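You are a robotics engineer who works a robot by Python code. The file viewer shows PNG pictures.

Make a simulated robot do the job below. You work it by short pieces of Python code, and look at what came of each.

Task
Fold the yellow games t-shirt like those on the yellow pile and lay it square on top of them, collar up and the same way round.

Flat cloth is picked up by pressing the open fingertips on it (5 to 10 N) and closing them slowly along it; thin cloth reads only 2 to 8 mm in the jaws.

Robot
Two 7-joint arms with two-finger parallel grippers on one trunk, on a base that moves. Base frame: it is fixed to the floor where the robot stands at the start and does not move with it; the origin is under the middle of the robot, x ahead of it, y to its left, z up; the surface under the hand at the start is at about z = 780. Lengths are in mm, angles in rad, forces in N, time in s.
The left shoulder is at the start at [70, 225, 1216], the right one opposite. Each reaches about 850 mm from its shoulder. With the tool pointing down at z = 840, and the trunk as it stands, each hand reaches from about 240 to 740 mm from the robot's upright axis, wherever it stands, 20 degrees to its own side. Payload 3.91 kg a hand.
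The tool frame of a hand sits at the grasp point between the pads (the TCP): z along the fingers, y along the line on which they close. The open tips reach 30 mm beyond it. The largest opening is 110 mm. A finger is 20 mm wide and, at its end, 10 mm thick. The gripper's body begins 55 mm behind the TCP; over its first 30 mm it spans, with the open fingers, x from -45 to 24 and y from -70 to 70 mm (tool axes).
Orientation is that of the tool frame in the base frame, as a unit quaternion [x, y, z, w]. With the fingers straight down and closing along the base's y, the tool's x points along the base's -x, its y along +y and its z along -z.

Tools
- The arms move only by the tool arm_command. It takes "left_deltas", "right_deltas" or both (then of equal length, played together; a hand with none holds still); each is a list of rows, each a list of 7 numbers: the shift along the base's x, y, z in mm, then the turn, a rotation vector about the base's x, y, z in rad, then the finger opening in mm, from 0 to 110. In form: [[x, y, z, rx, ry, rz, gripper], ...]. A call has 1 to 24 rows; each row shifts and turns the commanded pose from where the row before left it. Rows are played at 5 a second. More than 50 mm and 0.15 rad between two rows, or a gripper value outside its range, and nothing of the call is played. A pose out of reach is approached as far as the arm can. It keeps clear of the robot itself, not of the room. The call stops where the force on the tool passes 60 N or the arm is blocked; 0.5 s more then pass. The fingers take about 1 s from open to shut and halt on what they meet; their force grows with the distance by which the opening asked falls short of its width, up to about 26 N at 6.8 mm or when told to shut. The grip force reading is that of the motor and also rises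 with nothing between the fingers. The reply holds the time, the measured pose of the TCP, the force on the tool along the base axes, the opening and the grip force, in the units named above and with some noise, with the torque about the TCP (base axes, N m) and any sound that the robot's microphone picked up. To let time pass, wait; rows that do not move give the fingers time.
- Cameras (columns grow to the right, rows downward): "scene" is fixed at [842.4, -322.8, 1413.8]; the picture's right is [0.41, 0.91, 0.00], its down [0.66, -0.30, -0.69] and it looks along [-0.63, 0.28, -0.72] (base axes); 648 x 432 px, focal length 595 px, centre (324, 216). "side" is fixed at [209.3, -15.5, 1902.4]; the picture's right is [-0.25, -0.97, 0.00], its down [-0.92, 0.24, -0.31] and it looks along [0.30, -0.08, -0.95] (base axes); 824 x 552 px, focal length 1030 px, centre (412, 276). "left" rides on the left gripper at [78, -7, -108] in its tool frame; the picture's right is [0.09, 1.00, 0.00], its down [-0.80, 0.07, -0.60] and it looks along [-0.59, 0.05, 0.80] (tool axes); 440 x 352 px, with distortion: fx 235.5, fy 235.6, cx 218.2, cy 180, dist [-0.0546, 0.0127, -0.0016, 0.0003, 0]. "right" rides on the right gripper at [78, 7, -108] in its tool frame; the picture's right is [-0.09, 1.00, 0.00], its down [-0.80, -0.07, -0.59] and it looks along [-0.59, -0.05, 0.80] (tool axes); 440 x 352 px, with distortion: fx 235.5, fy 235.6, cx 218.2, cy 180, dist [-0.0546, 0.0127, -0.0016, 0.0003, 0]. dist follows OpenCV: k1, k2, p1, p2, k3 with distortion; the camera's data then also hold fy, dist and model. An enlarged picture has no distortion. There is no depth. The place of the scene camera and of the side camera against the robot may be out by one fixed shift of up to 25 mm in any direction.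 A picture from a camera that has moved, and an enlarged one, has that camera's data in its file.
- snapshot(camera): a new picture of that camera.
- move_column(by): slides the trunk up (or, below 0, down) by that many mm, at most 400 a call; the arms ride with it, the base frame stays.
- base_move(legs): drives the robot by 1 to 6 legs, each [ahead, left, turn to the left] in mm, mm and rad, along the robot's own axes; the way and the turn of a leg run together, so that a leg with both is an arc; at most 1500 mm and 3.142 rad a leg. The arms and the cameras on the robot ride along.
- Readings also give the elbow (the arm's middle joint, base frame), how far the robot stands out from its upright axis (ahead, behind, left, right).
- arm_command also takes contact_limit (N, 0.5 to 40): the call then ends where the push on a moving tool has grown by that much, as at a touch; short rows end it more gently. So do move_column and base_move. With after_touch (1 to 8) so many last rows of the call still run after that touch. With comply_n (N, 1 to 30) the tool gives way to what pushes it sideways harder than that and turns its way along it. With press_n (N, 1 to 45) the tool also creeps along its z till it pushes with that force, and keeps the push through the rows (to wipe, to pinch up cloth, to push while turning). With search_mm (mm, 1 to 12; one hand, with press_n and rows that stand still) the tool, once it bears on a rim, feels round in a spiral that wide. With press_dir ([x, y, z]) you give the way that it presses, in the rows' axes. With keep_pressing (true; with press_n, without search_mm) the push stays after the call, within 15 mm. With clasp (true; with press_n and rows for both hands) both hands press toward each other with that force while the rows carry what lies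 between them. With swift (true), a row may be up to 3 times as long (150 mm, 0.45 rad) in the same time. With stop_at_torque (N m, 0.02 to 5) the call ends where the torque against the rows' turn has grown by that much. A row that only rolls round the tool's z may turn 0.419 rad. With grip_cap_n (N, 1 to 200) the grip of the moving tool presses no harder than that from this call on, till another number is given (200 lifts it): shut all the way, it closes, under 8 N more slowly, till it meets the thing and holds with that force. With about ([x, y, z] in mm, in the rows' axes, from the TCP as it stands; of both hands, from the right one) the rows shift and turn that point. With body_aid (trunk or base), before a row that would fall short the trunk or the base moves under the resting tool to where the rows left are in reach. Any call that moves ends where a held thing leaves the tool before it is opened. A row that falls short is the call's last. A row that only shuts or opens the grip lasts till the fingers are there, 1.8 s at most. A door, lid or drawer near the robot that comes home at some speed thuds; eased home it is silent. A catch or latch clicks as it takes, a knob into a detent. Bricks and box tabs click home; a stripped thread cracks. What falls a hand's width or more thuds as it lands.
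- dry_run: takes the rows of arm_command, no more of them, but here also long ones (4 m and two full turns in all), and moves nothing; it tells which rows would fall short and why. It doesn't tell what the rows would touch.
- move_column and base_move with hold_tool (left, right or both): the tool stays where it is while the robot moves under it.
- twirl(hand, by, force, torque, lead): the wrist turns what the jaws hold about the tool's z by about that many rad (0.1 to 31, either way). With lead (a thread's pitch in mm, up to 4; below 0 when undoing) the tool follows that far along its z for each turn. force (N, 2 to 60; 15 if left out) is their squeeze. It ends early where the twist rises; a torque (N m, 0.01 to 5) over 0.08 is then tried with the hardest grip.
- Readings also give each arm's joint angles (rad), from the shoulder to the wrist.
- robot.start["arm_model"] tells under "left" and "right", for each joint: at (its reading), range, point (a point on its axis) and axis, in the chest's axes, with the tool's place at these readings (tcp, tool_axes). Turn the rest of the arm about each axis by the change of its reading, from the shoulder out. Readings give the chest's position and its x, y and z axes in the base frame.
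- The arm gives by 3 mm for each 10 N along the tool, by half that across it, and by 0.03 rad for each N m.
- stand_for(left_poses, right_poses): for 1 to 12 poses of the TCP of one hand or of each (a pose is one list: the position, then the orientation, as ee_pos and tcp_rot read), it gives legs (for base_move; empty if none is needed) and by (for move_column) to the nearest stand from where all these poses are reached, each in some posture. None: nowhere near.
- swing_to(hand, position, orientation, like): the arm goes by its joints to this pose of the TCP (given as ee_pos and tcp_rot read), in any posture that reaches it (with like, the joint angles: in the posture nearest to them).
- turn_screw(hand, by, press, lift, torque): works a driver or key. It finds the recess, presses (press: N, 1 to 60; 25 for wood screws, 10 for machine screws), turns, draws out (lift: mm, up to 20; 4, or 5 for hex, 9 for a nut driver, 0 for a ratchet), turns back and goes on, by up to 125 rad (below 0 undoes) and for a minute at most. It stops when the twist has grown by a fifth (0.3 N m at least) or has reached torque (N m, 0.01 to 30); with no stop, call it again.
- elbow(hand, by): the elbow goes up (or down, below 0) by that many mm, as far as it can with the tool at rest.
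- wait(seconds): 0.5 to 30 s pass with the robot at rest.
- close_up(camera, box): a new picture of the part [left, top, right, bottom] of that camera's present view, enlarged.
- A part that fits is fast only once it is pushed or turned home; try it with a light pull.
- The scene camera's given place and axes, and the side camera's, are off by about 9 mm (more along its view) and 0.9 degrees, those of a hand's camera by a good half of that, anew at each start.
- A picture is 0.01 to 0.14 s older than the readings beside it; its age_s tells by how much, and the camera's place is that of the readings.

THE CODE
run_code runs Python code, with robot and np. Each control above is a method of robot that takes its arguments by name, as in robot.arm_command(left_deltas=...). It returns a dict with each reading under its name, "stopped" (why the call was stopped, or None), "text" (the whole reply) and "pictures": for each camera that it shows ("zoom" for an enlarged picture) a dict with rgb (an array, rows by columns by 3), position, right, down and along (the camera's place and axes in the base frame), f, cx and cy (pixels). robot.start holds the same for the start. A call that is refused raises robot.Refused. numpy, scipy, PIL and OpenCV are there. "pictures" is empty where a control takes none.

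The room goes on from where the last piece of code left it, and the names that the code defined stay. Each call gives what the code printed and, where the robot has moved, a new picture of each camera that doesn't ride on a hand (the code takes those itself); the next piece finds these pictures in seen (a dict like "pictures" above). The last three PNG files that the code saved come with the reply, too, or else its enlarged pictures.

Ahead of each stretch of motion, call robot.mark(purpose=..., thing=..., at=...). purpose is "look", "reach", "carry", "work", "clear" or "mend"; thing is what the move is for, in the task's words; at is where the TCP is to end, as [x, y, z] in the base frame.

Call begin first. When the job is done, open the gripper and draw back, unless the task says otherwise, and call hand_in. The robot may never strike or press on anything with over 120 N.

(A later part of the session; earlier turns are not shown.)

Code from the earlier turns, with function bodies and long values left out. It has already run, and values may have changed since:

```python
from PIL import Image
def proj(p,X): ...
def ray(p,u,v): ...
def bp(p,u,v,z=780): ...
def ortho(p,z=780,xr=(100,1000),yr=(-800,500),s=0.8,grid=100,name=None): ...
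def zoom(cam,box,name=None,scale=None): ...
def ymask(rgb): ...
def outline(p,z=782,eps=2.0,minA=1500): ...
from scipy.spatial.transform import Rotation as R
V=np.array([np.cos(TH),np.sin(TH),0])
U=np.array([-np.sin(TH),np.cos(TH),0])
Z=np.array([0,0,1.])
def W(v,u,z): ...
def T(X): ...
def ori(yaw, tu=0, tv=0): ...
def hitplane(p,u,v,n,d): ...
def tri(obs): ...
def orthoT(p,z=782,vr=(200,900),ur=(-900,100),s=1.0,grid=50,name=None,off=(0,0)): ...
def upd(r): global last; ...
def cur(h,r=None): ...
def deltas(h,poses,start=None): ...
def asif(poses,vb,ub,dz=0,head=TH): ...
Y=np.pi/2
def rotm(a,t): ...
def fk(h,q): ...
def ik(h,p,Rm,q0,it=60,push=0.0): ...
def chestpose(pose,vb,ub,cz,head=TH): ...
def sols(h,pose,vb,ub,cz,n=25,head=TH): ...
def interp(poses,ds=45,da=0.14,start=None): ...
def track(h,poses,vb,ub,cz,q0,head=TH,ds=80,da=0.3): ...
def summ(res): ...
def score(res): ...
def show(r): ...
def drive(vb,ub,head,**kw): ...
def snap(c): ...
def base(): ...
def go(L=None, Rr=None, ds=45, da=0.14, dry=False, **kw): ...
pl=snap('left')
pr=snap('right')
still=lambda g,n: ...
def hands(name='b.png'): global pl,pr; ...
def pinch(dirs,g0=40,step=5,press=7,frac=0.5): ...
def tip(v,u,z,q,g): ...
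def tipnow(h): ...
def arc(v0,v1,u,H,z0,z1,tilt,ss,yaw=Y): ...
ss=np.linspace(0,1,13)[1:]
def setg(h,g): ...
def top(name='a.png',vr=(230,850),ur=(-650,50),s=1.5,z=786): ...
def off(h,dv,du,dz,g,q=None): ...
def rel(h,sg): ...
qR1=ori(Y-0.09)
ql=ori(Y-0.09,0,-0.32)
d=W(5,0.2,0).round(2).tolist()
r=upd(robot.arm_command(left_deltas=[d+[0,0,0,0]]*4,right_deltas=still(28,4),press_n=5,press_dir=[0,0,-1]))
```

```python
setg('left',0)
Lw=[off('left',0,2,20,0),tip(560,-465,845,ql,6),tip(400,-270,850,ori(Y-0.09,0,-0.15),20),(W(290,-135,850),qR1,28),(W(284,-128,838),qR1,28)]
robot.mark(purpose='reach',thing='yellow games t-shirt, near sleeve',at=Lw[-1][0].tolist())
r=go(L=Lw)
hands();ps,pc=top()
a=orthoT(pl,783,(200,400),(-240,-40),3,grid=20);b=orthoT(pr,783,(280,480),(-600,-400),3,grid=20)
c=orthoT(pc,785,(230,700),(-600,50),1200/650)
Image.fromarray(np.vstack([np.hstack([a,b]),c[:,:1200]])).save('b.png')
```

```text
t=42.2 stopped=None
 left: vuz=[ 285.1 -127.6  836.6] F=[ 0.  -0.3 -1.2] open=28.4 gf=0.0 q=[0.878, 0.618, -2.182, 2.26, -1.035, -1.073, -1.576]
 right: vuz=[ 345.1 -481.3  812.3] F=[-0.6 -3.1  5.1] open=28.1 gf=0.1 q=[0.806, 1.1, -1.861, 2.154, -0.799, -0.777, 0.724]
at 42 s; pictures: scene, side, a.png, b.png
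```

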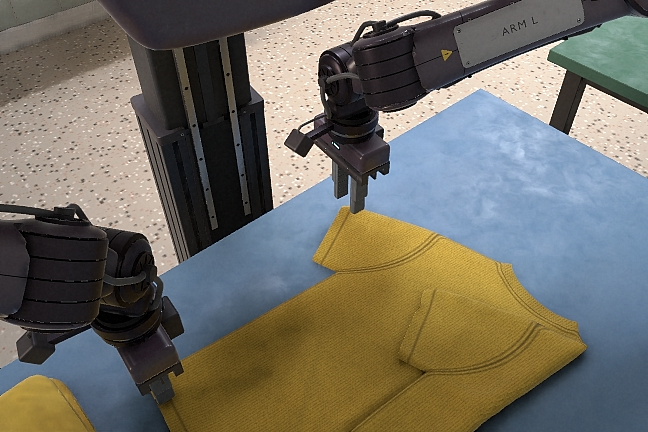

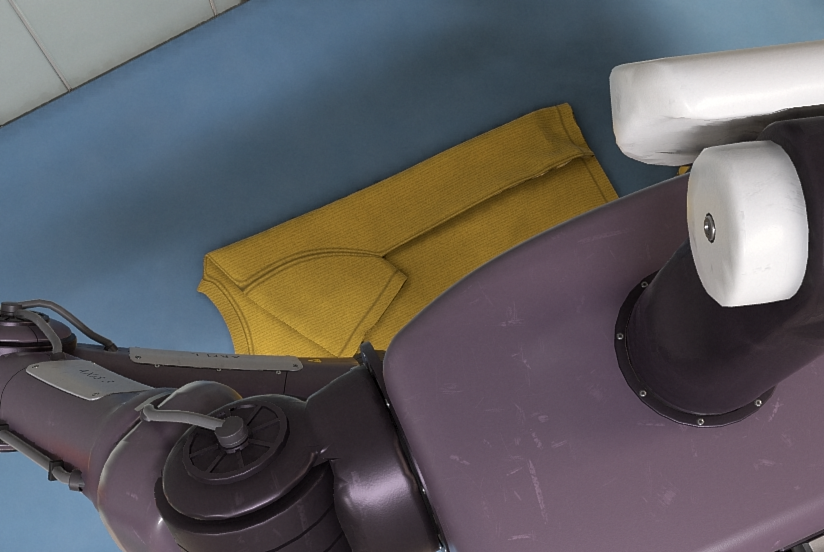

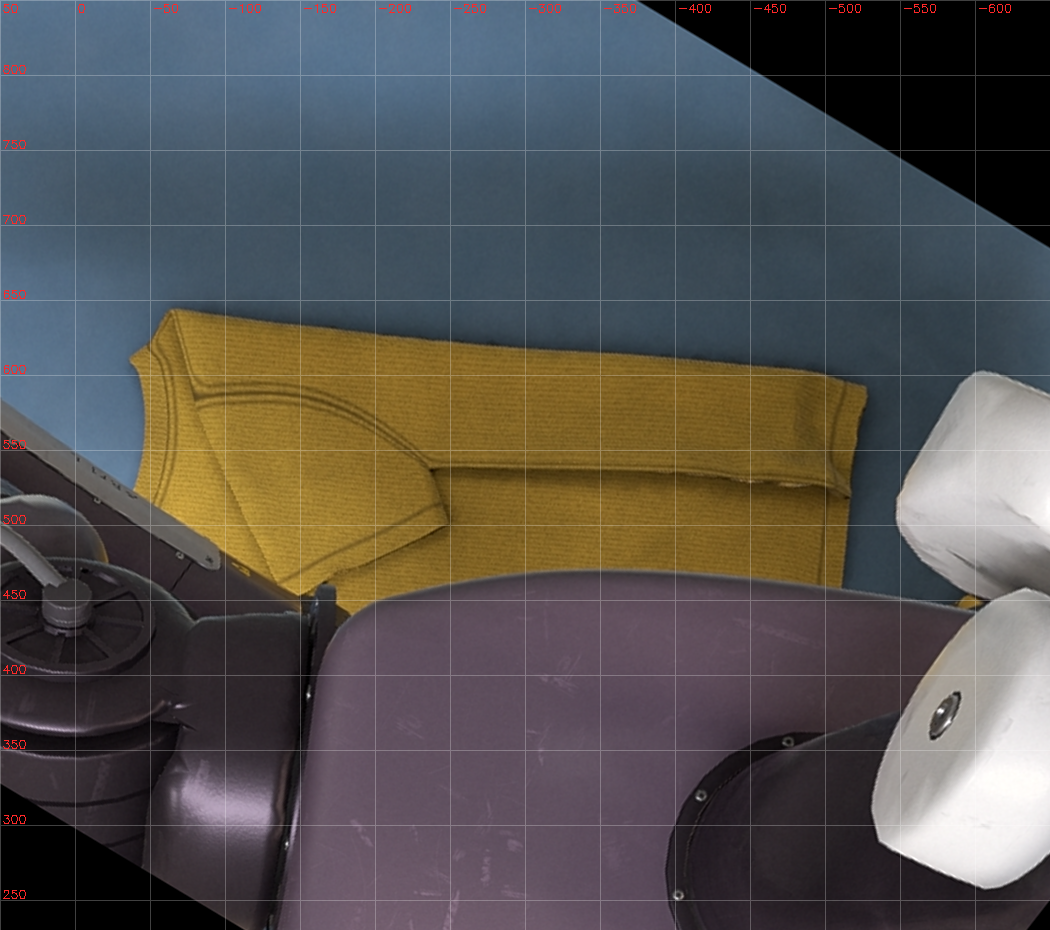

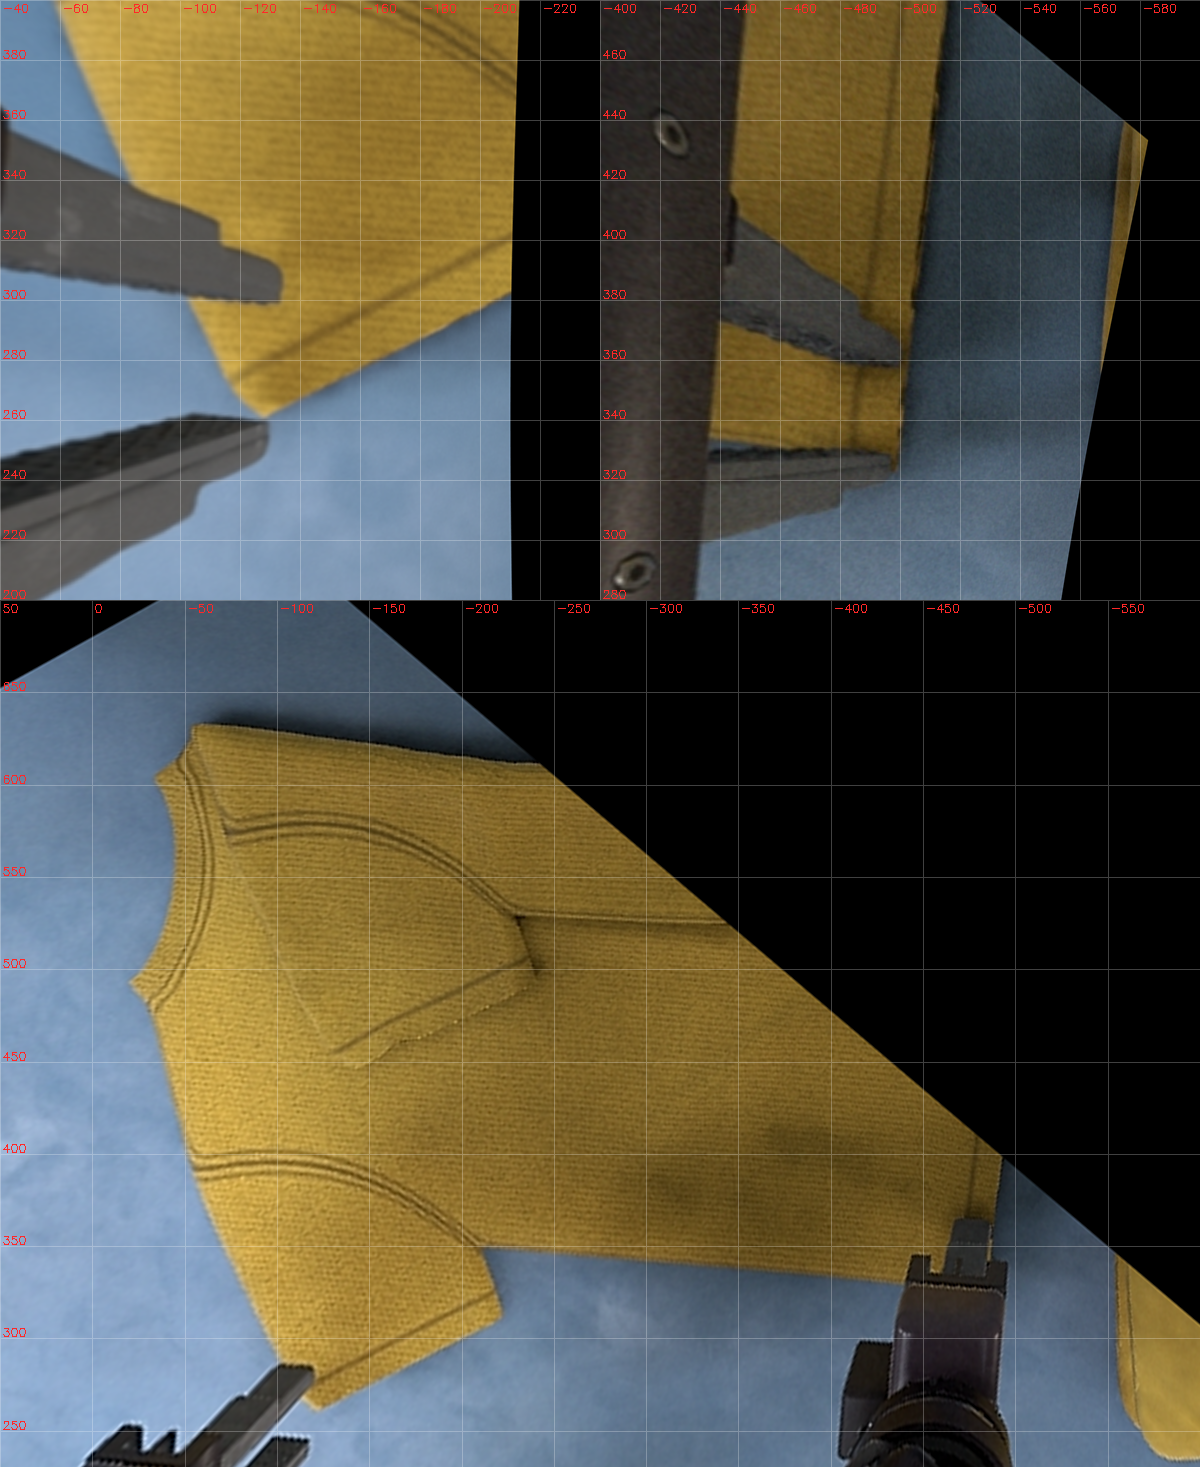

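```python
PH=-0.09;RP=R.from_rotvec(Z*PH);V1=RP.apply(V);U1=RP.apply(U)
def arc2(p0,D,H,z1,tilt,ss,dirv,axis,q0):
    out=[]
    for s in ss:
        th=np.pi*s;q=R.from_rotvec(axis*tilt*s)*q0
        t=np.array(p0)+dirv*D*(1-np.cos(th))/2;t[2]=p0[2]+(z1-p0[2])*s+H*max(0,np.sin(th))**1.2
        out.append((t-30*q.apply([0,0,1]),q,0))
    return out
for tl_,tr_ in[(0.75,0.85),(0.6,0.75),(0.5,0.6)]:
    LA=arc2(W(295.6,-129,783),268,105,803,tl_,ss,V1,U1,qR1);RA=arc2(W(357.5,-482.5,782),91,40,798,tr_,ss,V1,U1,qR1)
    exL=[(LA[-1][0]+V1*50+Z*15,LA[-1][1],20)];exR=[(RA[-1][0]+V1*50+Z*15,RA[-1][1],20)]
    print(tl_,tr_,robot.dry_run(left_deltas=deltas('left',[(W(283,-128,813),qR1,28)]+LA+exL),right_deltas=deltas('right',[cur('right')]+RA+exR))['text'])
robot.mark(purpose='work',thing='pinch the near sleeve and hem corner of the yellow games t-shirt',at=W(295,-129,813).tolist())
r=go(L=[(W(283,-128,826),qR1,28),(W(283,-128,817),qR1,28)])
r=upd(robot.arm_command(left_deltas=still(28,5),right_deltas=still(28,5),press_n=7));show(r)
hands('a.png')
```

```text
0.75 0.85 left hand would fall short: row 14 (row 14: joint 3 at its end (1 is at the shoulder); short by 26.0 mm and 0.0 rad; the last pose is in reach with the trunk moved by -100.0 mm; with body_aid the robot looks for a place from which the rows are in reach)
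0.6 0.75 every row is in reach
0.5 0.6 every row is in reach
t=43.0 stopped=None
 left: vuz=[ 283.6 -127.5  816.9] F=[-1.4  1.5  2.1] open=28.4 gf=0.0 q=[0.883, 0.6, -2.238, 2.199, -0.904, -1.058, -1.665]
 right: vuz=[ 345.2 -481.2  812.4] F=[-0.5 -3.3  4.8] open=28.1 gf=0.0 q=[0.806, 1.1, -1.861, 2.154, -0.799, -0.777, 0.724]
t=44.3 stopped=None
 left: vuz=[ 283.6 -127.5  813.1] F=[-2.9  0.1  3.2] open=28.4 gf=0.1 q=[0.89, 0.597, -2.255, 2.189, -0.867, -1.052, -1.689]
 right: vuz=[ 345.2 -481.2  812.1] F=[-1.4 -4.3  9.4] open=28.1 gf=0.0 q=[0.806, 1.098, -1.859, 2.152, -0.799, -0.778, 0.726]
at 44 s; pictures: scene, side, a.png
```

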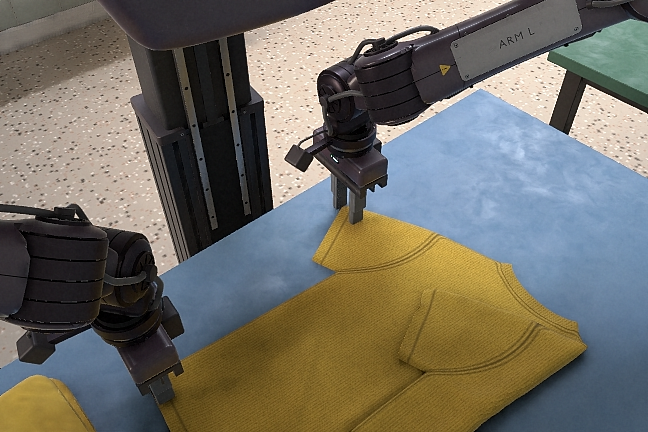

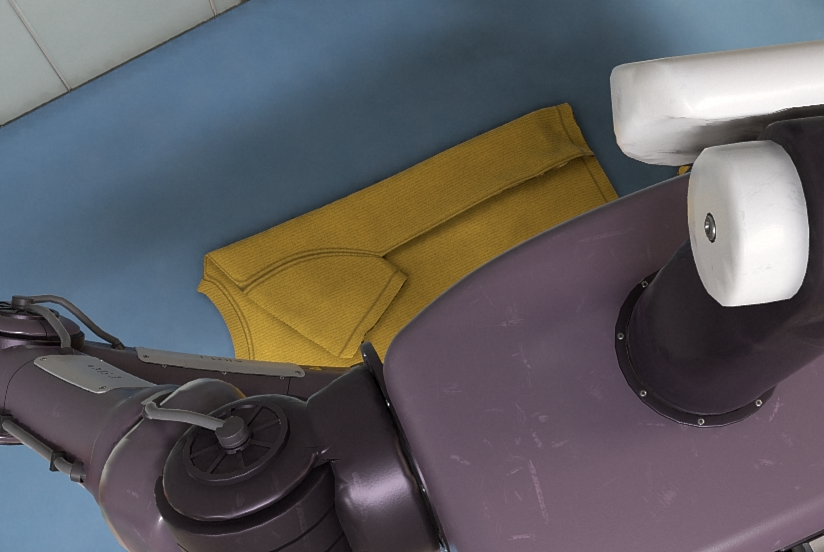

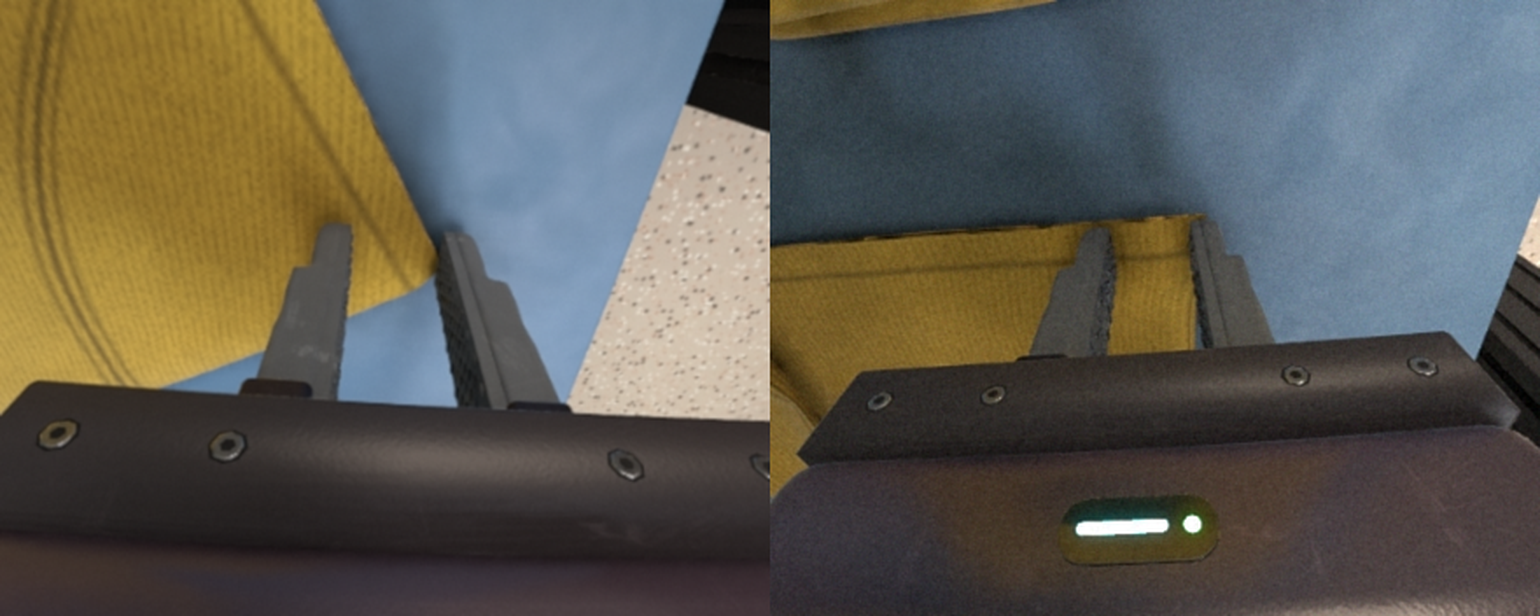

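```python
def pinch(dirs,g0=40,step=5,press=7,frac=0.5,pre=0,**kw):
    a={}
    for h,d in dirs.items():
        n=int(round(g0/step));rows=[[*(np.array(d)*step*frac).round(2).tolist(),0,0,0,float(max(0,g0-step*(k+1)))] for k in range(n)]
        a[h+'_deltas']=still(g0,pre)+rows+still(0,3)
    r=upd(robot.arm_command(**a,press_n=press,**kw));show(r);return r
r=pinch({'left':V1,'right':V1},g0=28,step=4,frac=0.45,pre=2)
a=zoom('left',[150,70,310,220]);b=zoom('right',[140,70,300,220])
Image.fromarray(np.hstack([a['rgb'],b['rgb']])).resize((1540,616),Image.LANCZOS).save('b.png')
```

```text
t=46.9 stopped=None
 left: vuz=[ 295.4 -129.2  812.5] F=[-4.3 -0.3  7.8] open=3.2 gf=16.4 q=[0.915, 0.606, -2.238, 2.183, -0.88, -1.014, -1.696]
 right: vuz=[ 357.4 -482.5  812.5] F=[-0.1 -1.2  5. ] open=2.6 gf=21.7 q=[0.82, 1.08, -1.836, 2.131, -0.838, -0.756, 0.744]
at 47 s; pictures: scene, side, b.png
```

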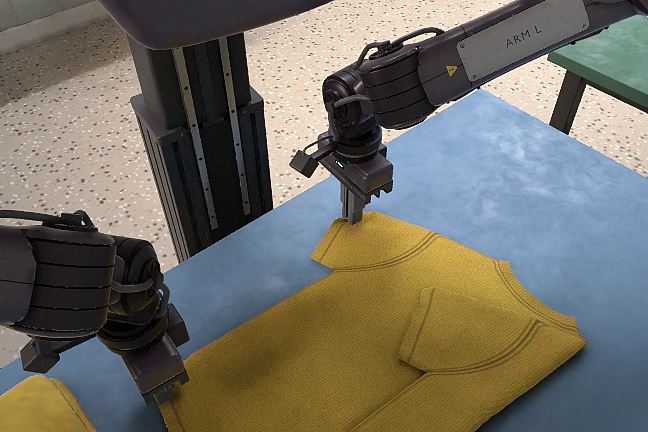

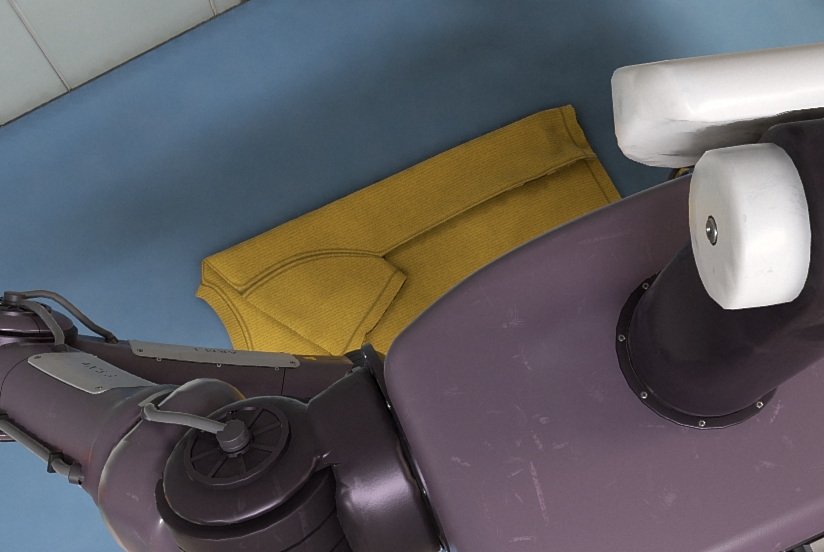

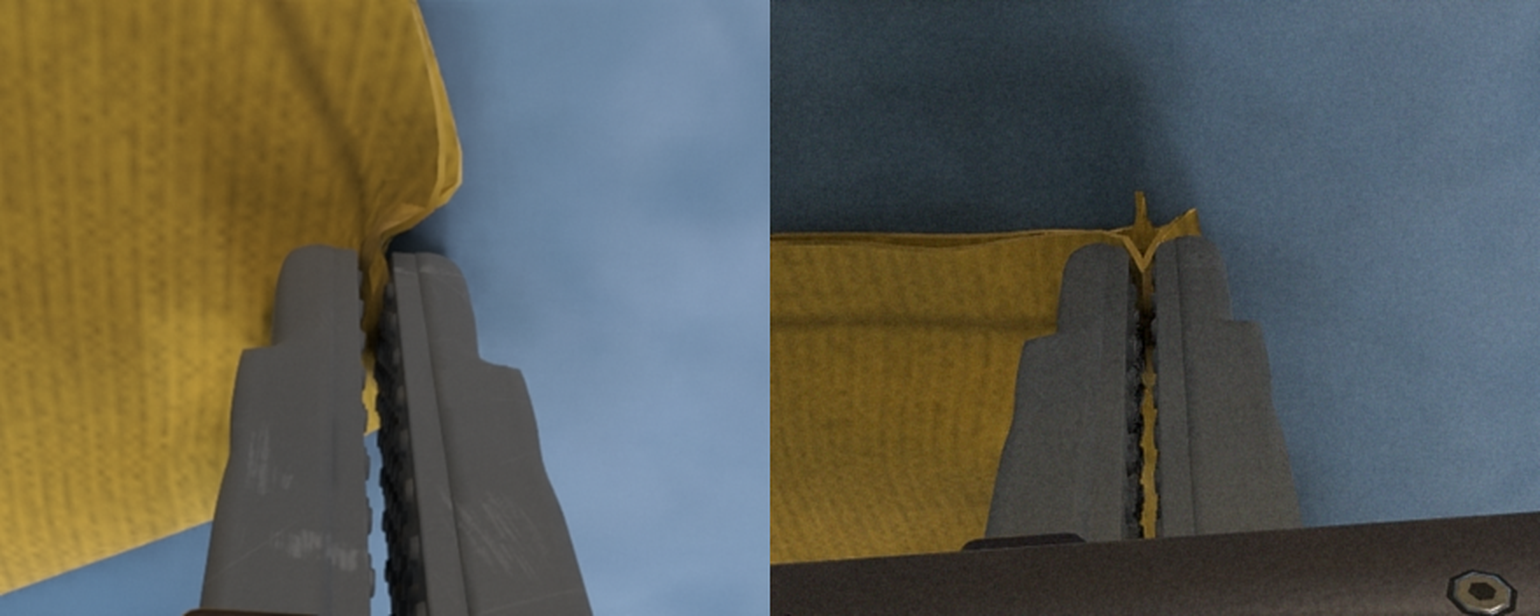

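```python
setg('left',0);setg('right',0)
LA=arc2(W(295.4,-129.2,783),266,105,803,0.6,ss,V1,U1,qR1);RA=arc2(W(357.4,-482.5,782.5),89,40,798,0.75,ss,V1,U1,qR1)
robot.mark(purpose='work',thing='fold the near side of the yellow games t-shirt in',at=LA[-1][0].tolist())
r=go(L=LA,Rr=RA);hands();ps,pc=top()
c=orthoT(pc,787,(230,700),(-600,50),1.7,name='c.png')
```

```text
t=49.8 stopped=None
 left: vuz=[ 579.1 -155.3  824.9] F=[-1.2 -0.3  0.3] open=3.2 gf=15.8 q=[1.302, 0.281, -2.129, 1.122, -1.253, 0.501, -2.258]
 right: vuz=[ 467.5 -493.1  818.1] F=[-0.1 -0.6 -1. ] open=2.3 gf=21.7 q=[1.255, 0.379, -2.173, 1.192, -1.349, 0.501, 0.709]
at 50 s; pictures: scene, side, b.png, a.png, c.png
```

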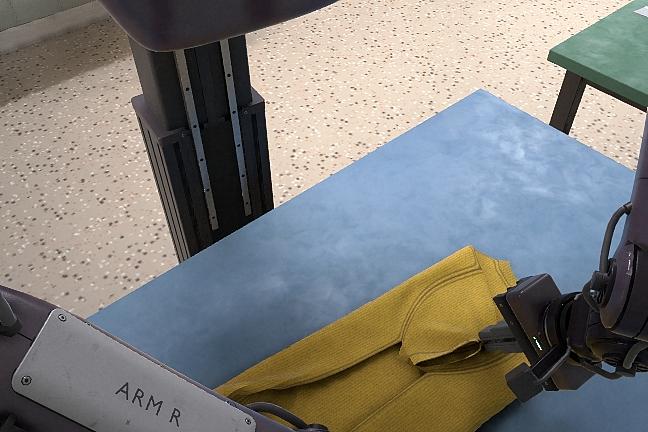

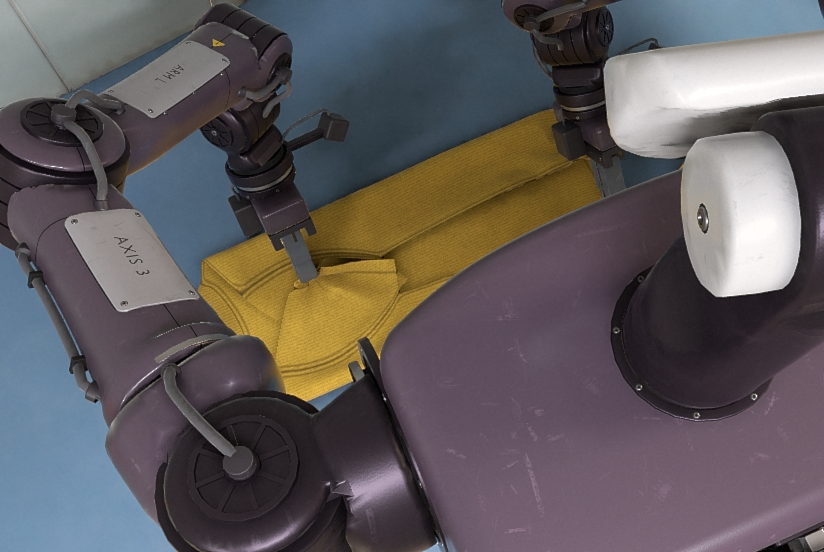

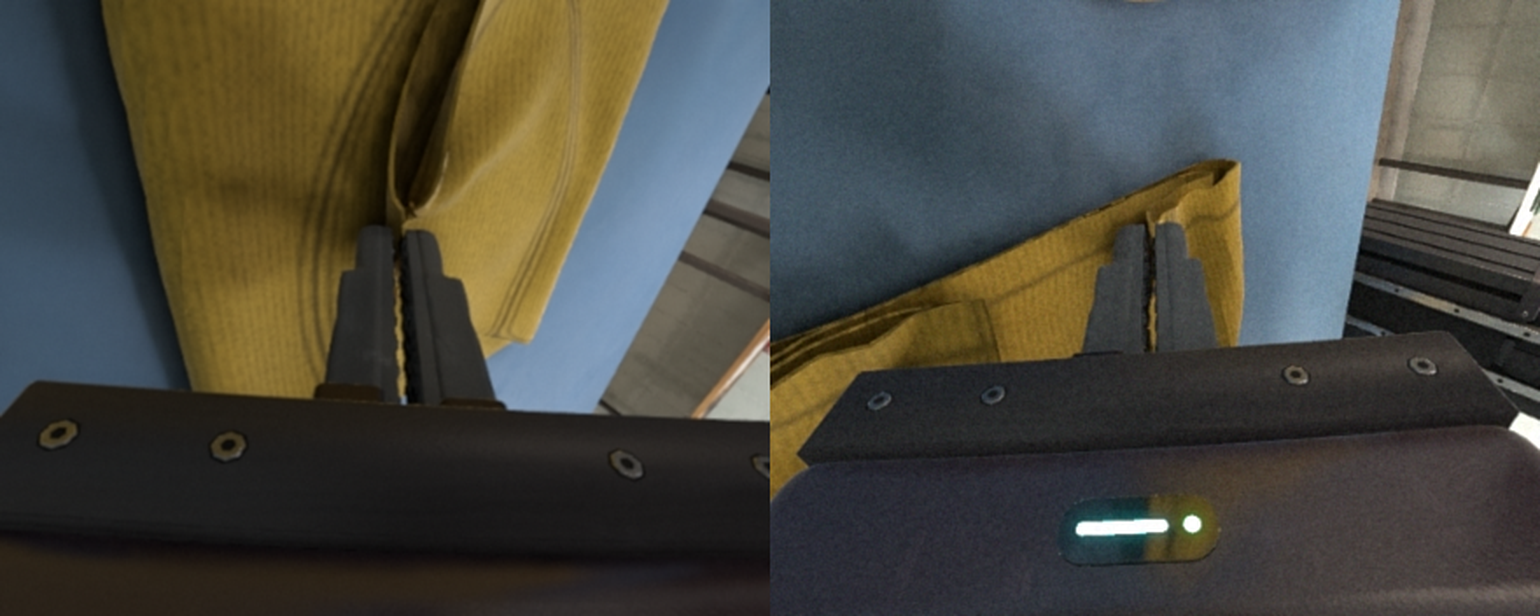

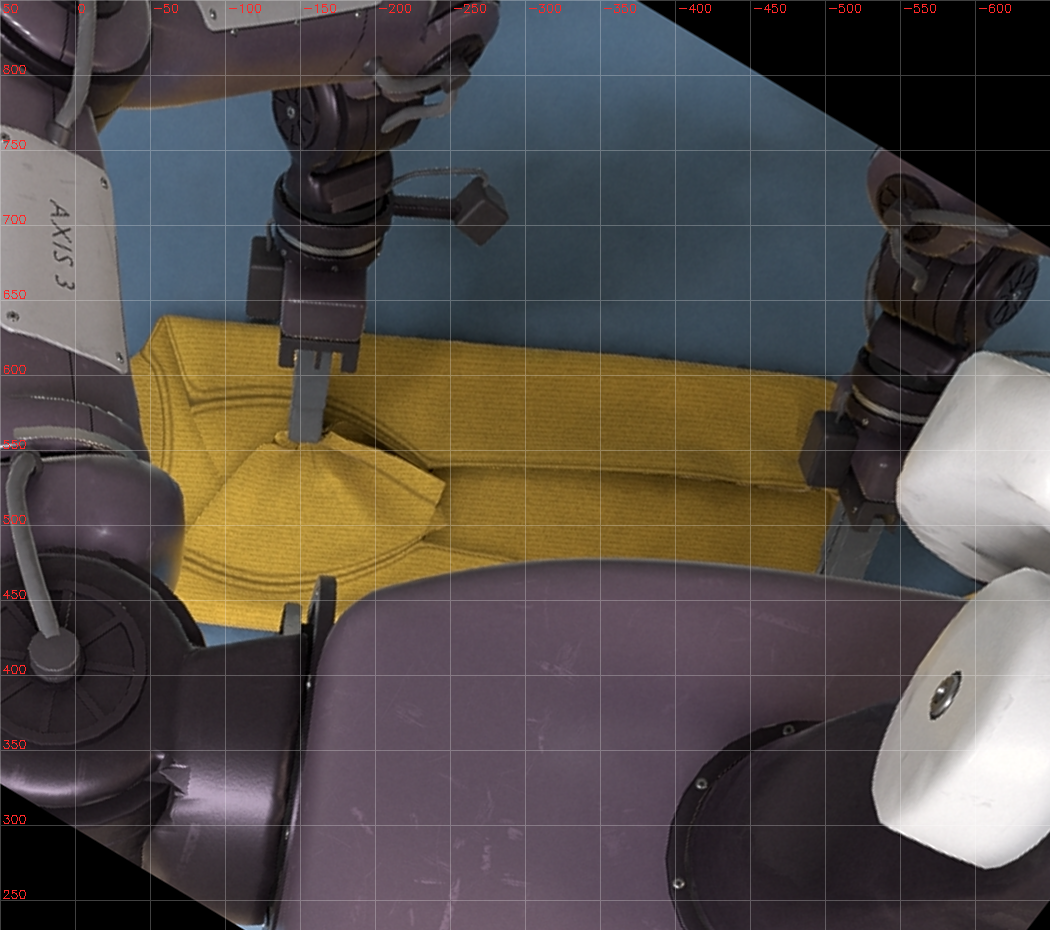

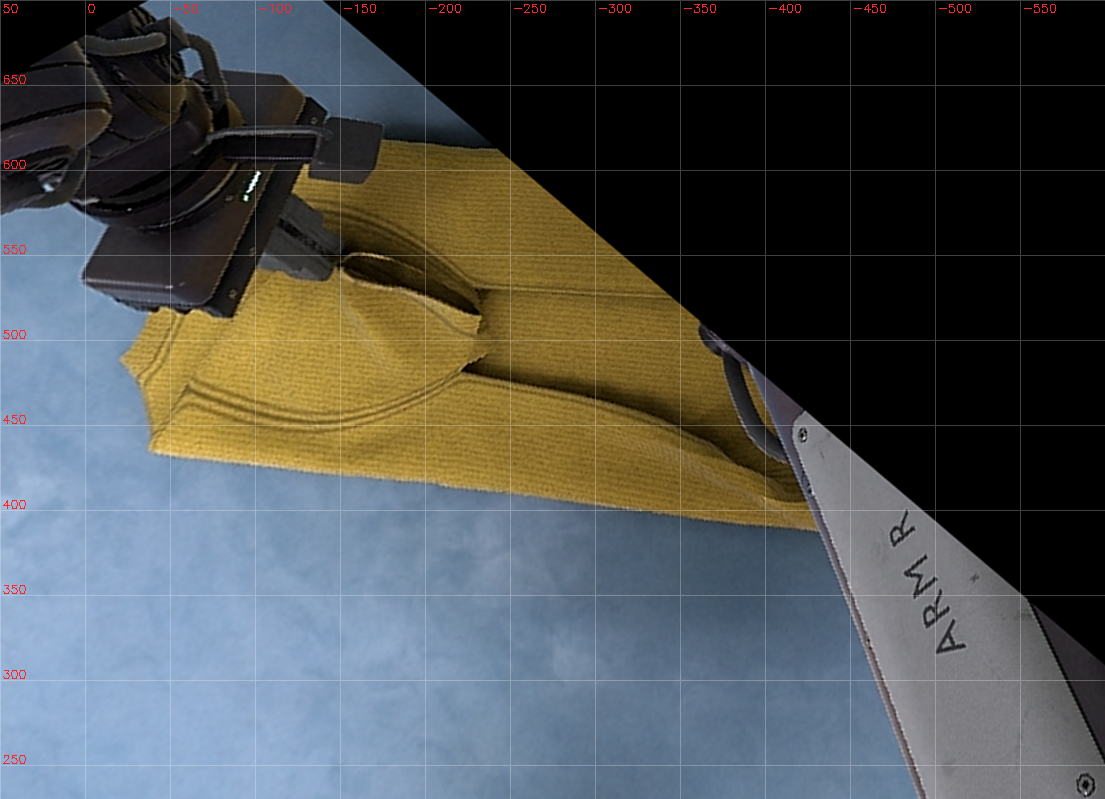

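```python
a=orthoT(pr,786,(340,640),(-560,-360),3,grid=20);b=orthoT(pl,788,(380,680),(-260,-20),3,grid=20)
Image.fromarray(np.hstack([b,a])).save('a.png')
c=zoom('scene',[200,300,420,432],'c.png',1.7)
```

```text
at 50 s; pictures: a.png, c.png
```

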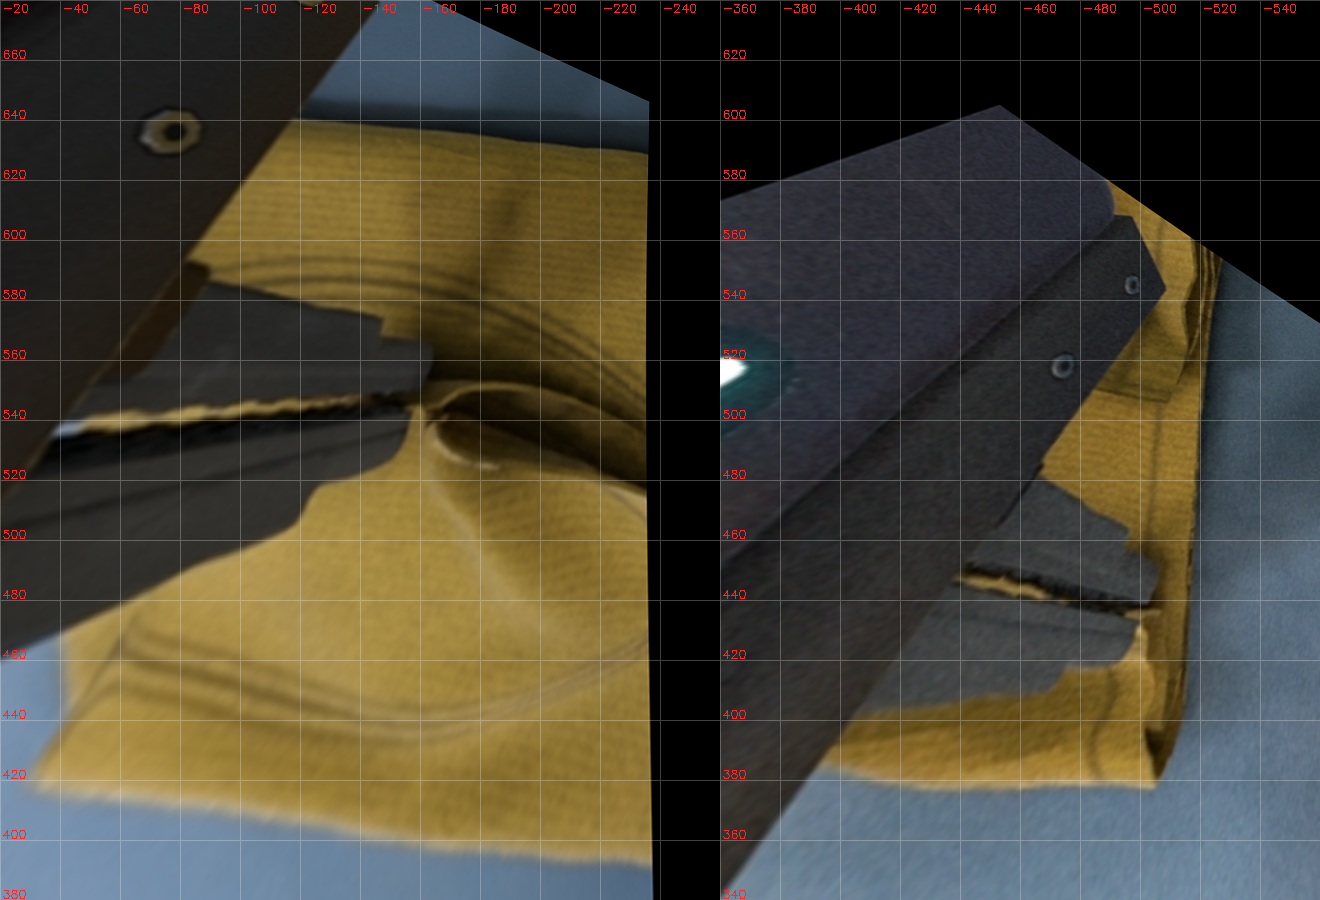

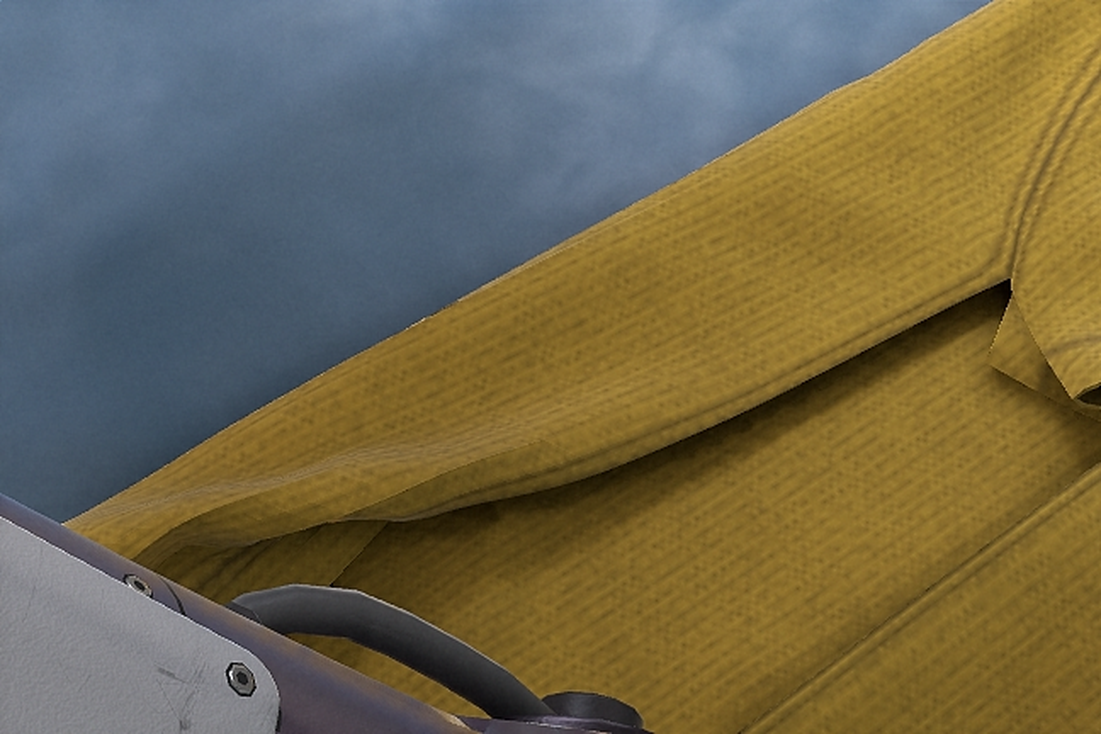

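```python
setg('left',0);setg('right',0)
def offd(h,d,dz,g,q=None):
    p,q0,_=cur(h);return (p+d+Z*dz,q or q0,g)
robot.mark(purpose='work',thing='fold the near side of the yellow games t-shirt in',at=offd('left',V1*8,0,0)[0].tolist())
r=go(L=[offd('left',V1*4,0,0),offd('left',V1*8,0,0)],Rr=[offd('right',V1*8,0,0),offd('right',V1*16,-1,0)])
setg('left',0);setg('right',0)
def rel2(h,d,k=1):
    return [offd(h,d*0,1,14),offd(h,d*0,2,14),offd(h,d*0,3,14),offd(h,d*8,4,14),offd(h,d*17,6,14),offd(h,d*26,11,14),offd(h,d*33,22,16),offd(h,d*37,45,24)]
Lw=rel2('left',V1);Rw=rel2('right',V1)
robot.mark(purpose='clear',thing='let go of the near side of the yellow games t-shirt',at=Lw[-1][0].tolist())
r=go(L=Lw,Rr=Rw);hands();ps,pc=top()
c=orthoT(pc,787,(230,700),(-600,50),1.7,name='c.png')
```

```text
t=51.4 stopped=None
 left: vuz=[ 586.8 -155.5  825. ] F=[-3.6 -0.2 -0.4] open=3.2 gf=15.5 q=[1.304, 0.258, -2.142, 1.077, -1.26, 0.525, -2.281]
 right: vuz=[ 482.7 -495.2  816.7] F=[-0.3 -0.9 -1.4] open=2.3 gf=21.7 q=[1.283, 0.318, -2.253, 1.124, -1.316, 0.588, 0.691]
t=54.3 stopped=None
 left: vuz=[ 622.9 -158.9  870.9] F=[-0.5 -0.6 -0.8] open=24.1 gf=0.0 q=[1.426, 0.209, -2.217, 1.035, -1.302, 0.674, -2.316]
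 right: vuz=[ 520.6 -498.5  861.4] F=[ 0.   0.1 -2.8] open=24.4 gf=0.0 q=[1.407, 0.262, -2.328, 1.096, -1.363, 0.731, 0.648]
at 54 s; pictures: scene, side, b.png, a.png, c.png
```

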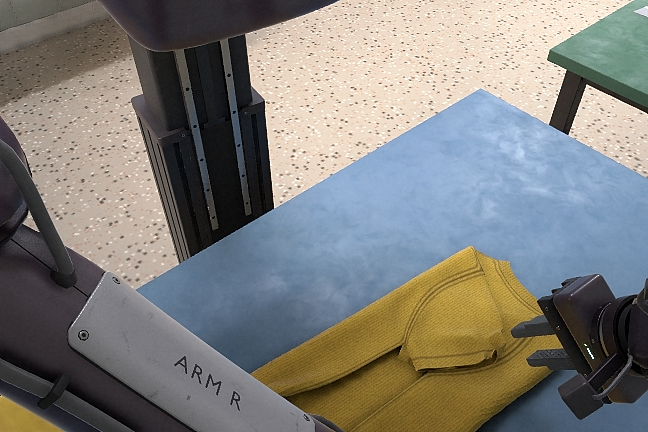

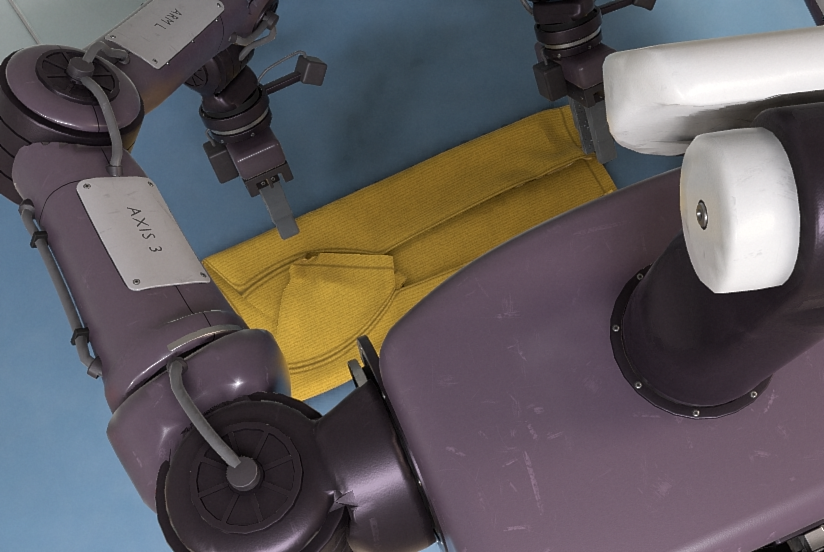

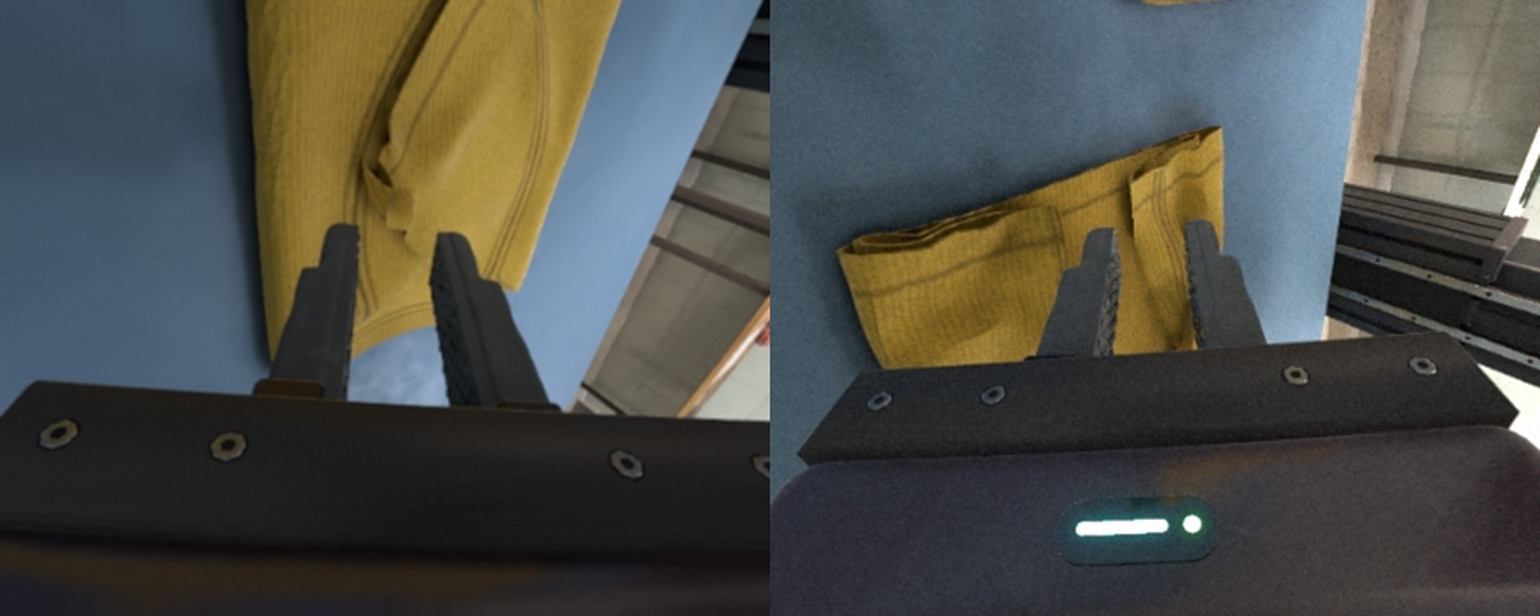

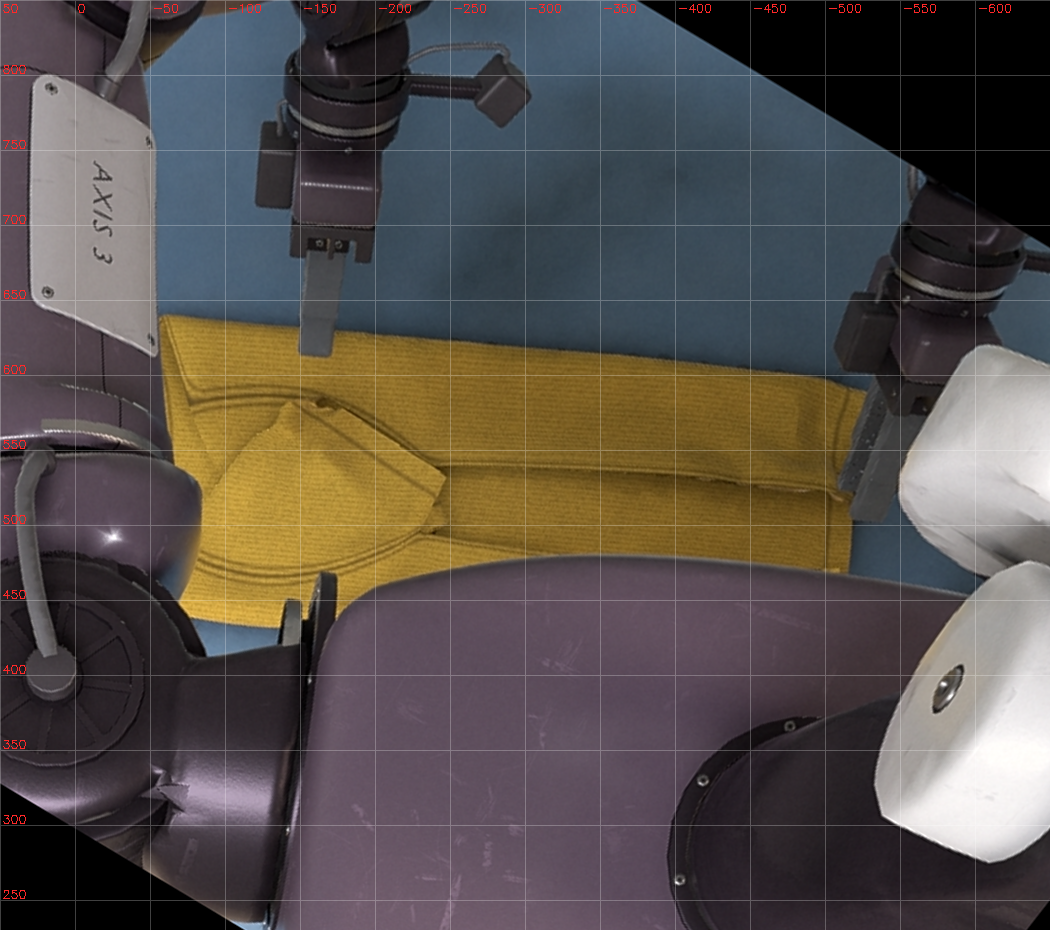

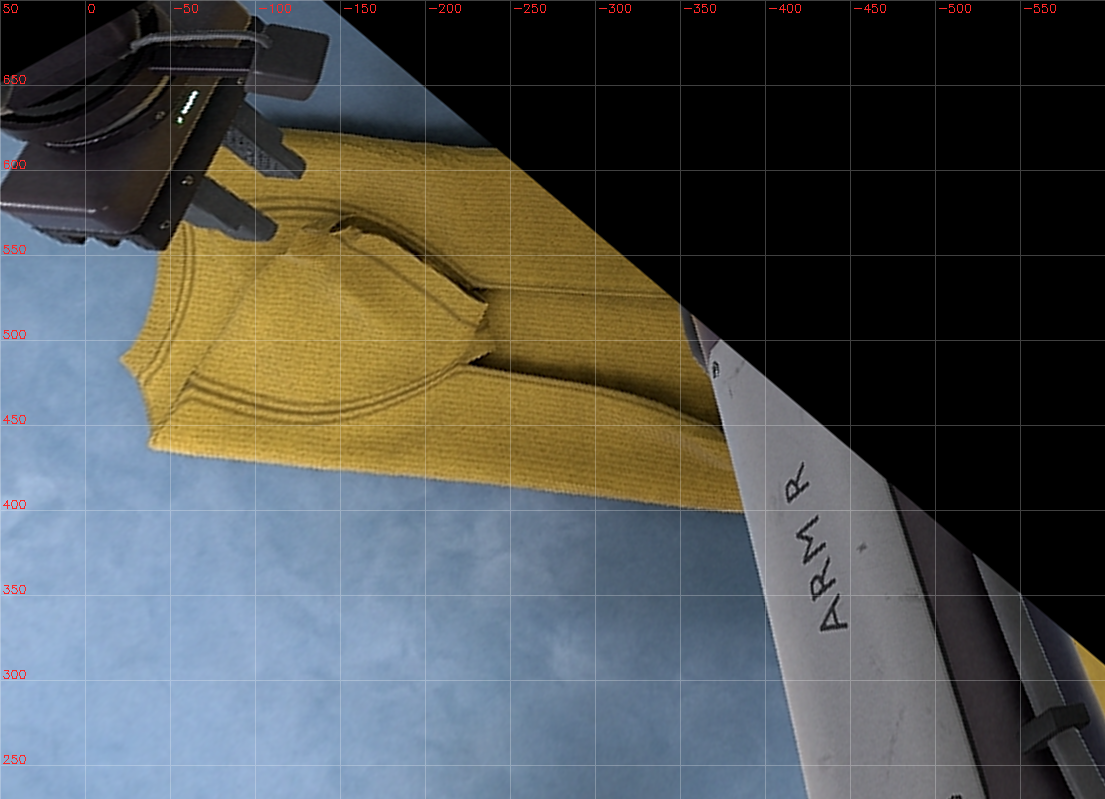

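```python
a=zoom('right',[160,60,290,215],'a.png',2.5)
b=zoom('scene',[240,320,420,432],'b.png',1.7)
c=zoom('left',[130,0,360,210],'c.png',2.5)
```

```text
at 54 s; pictures: a.png, b.png, c.png
```

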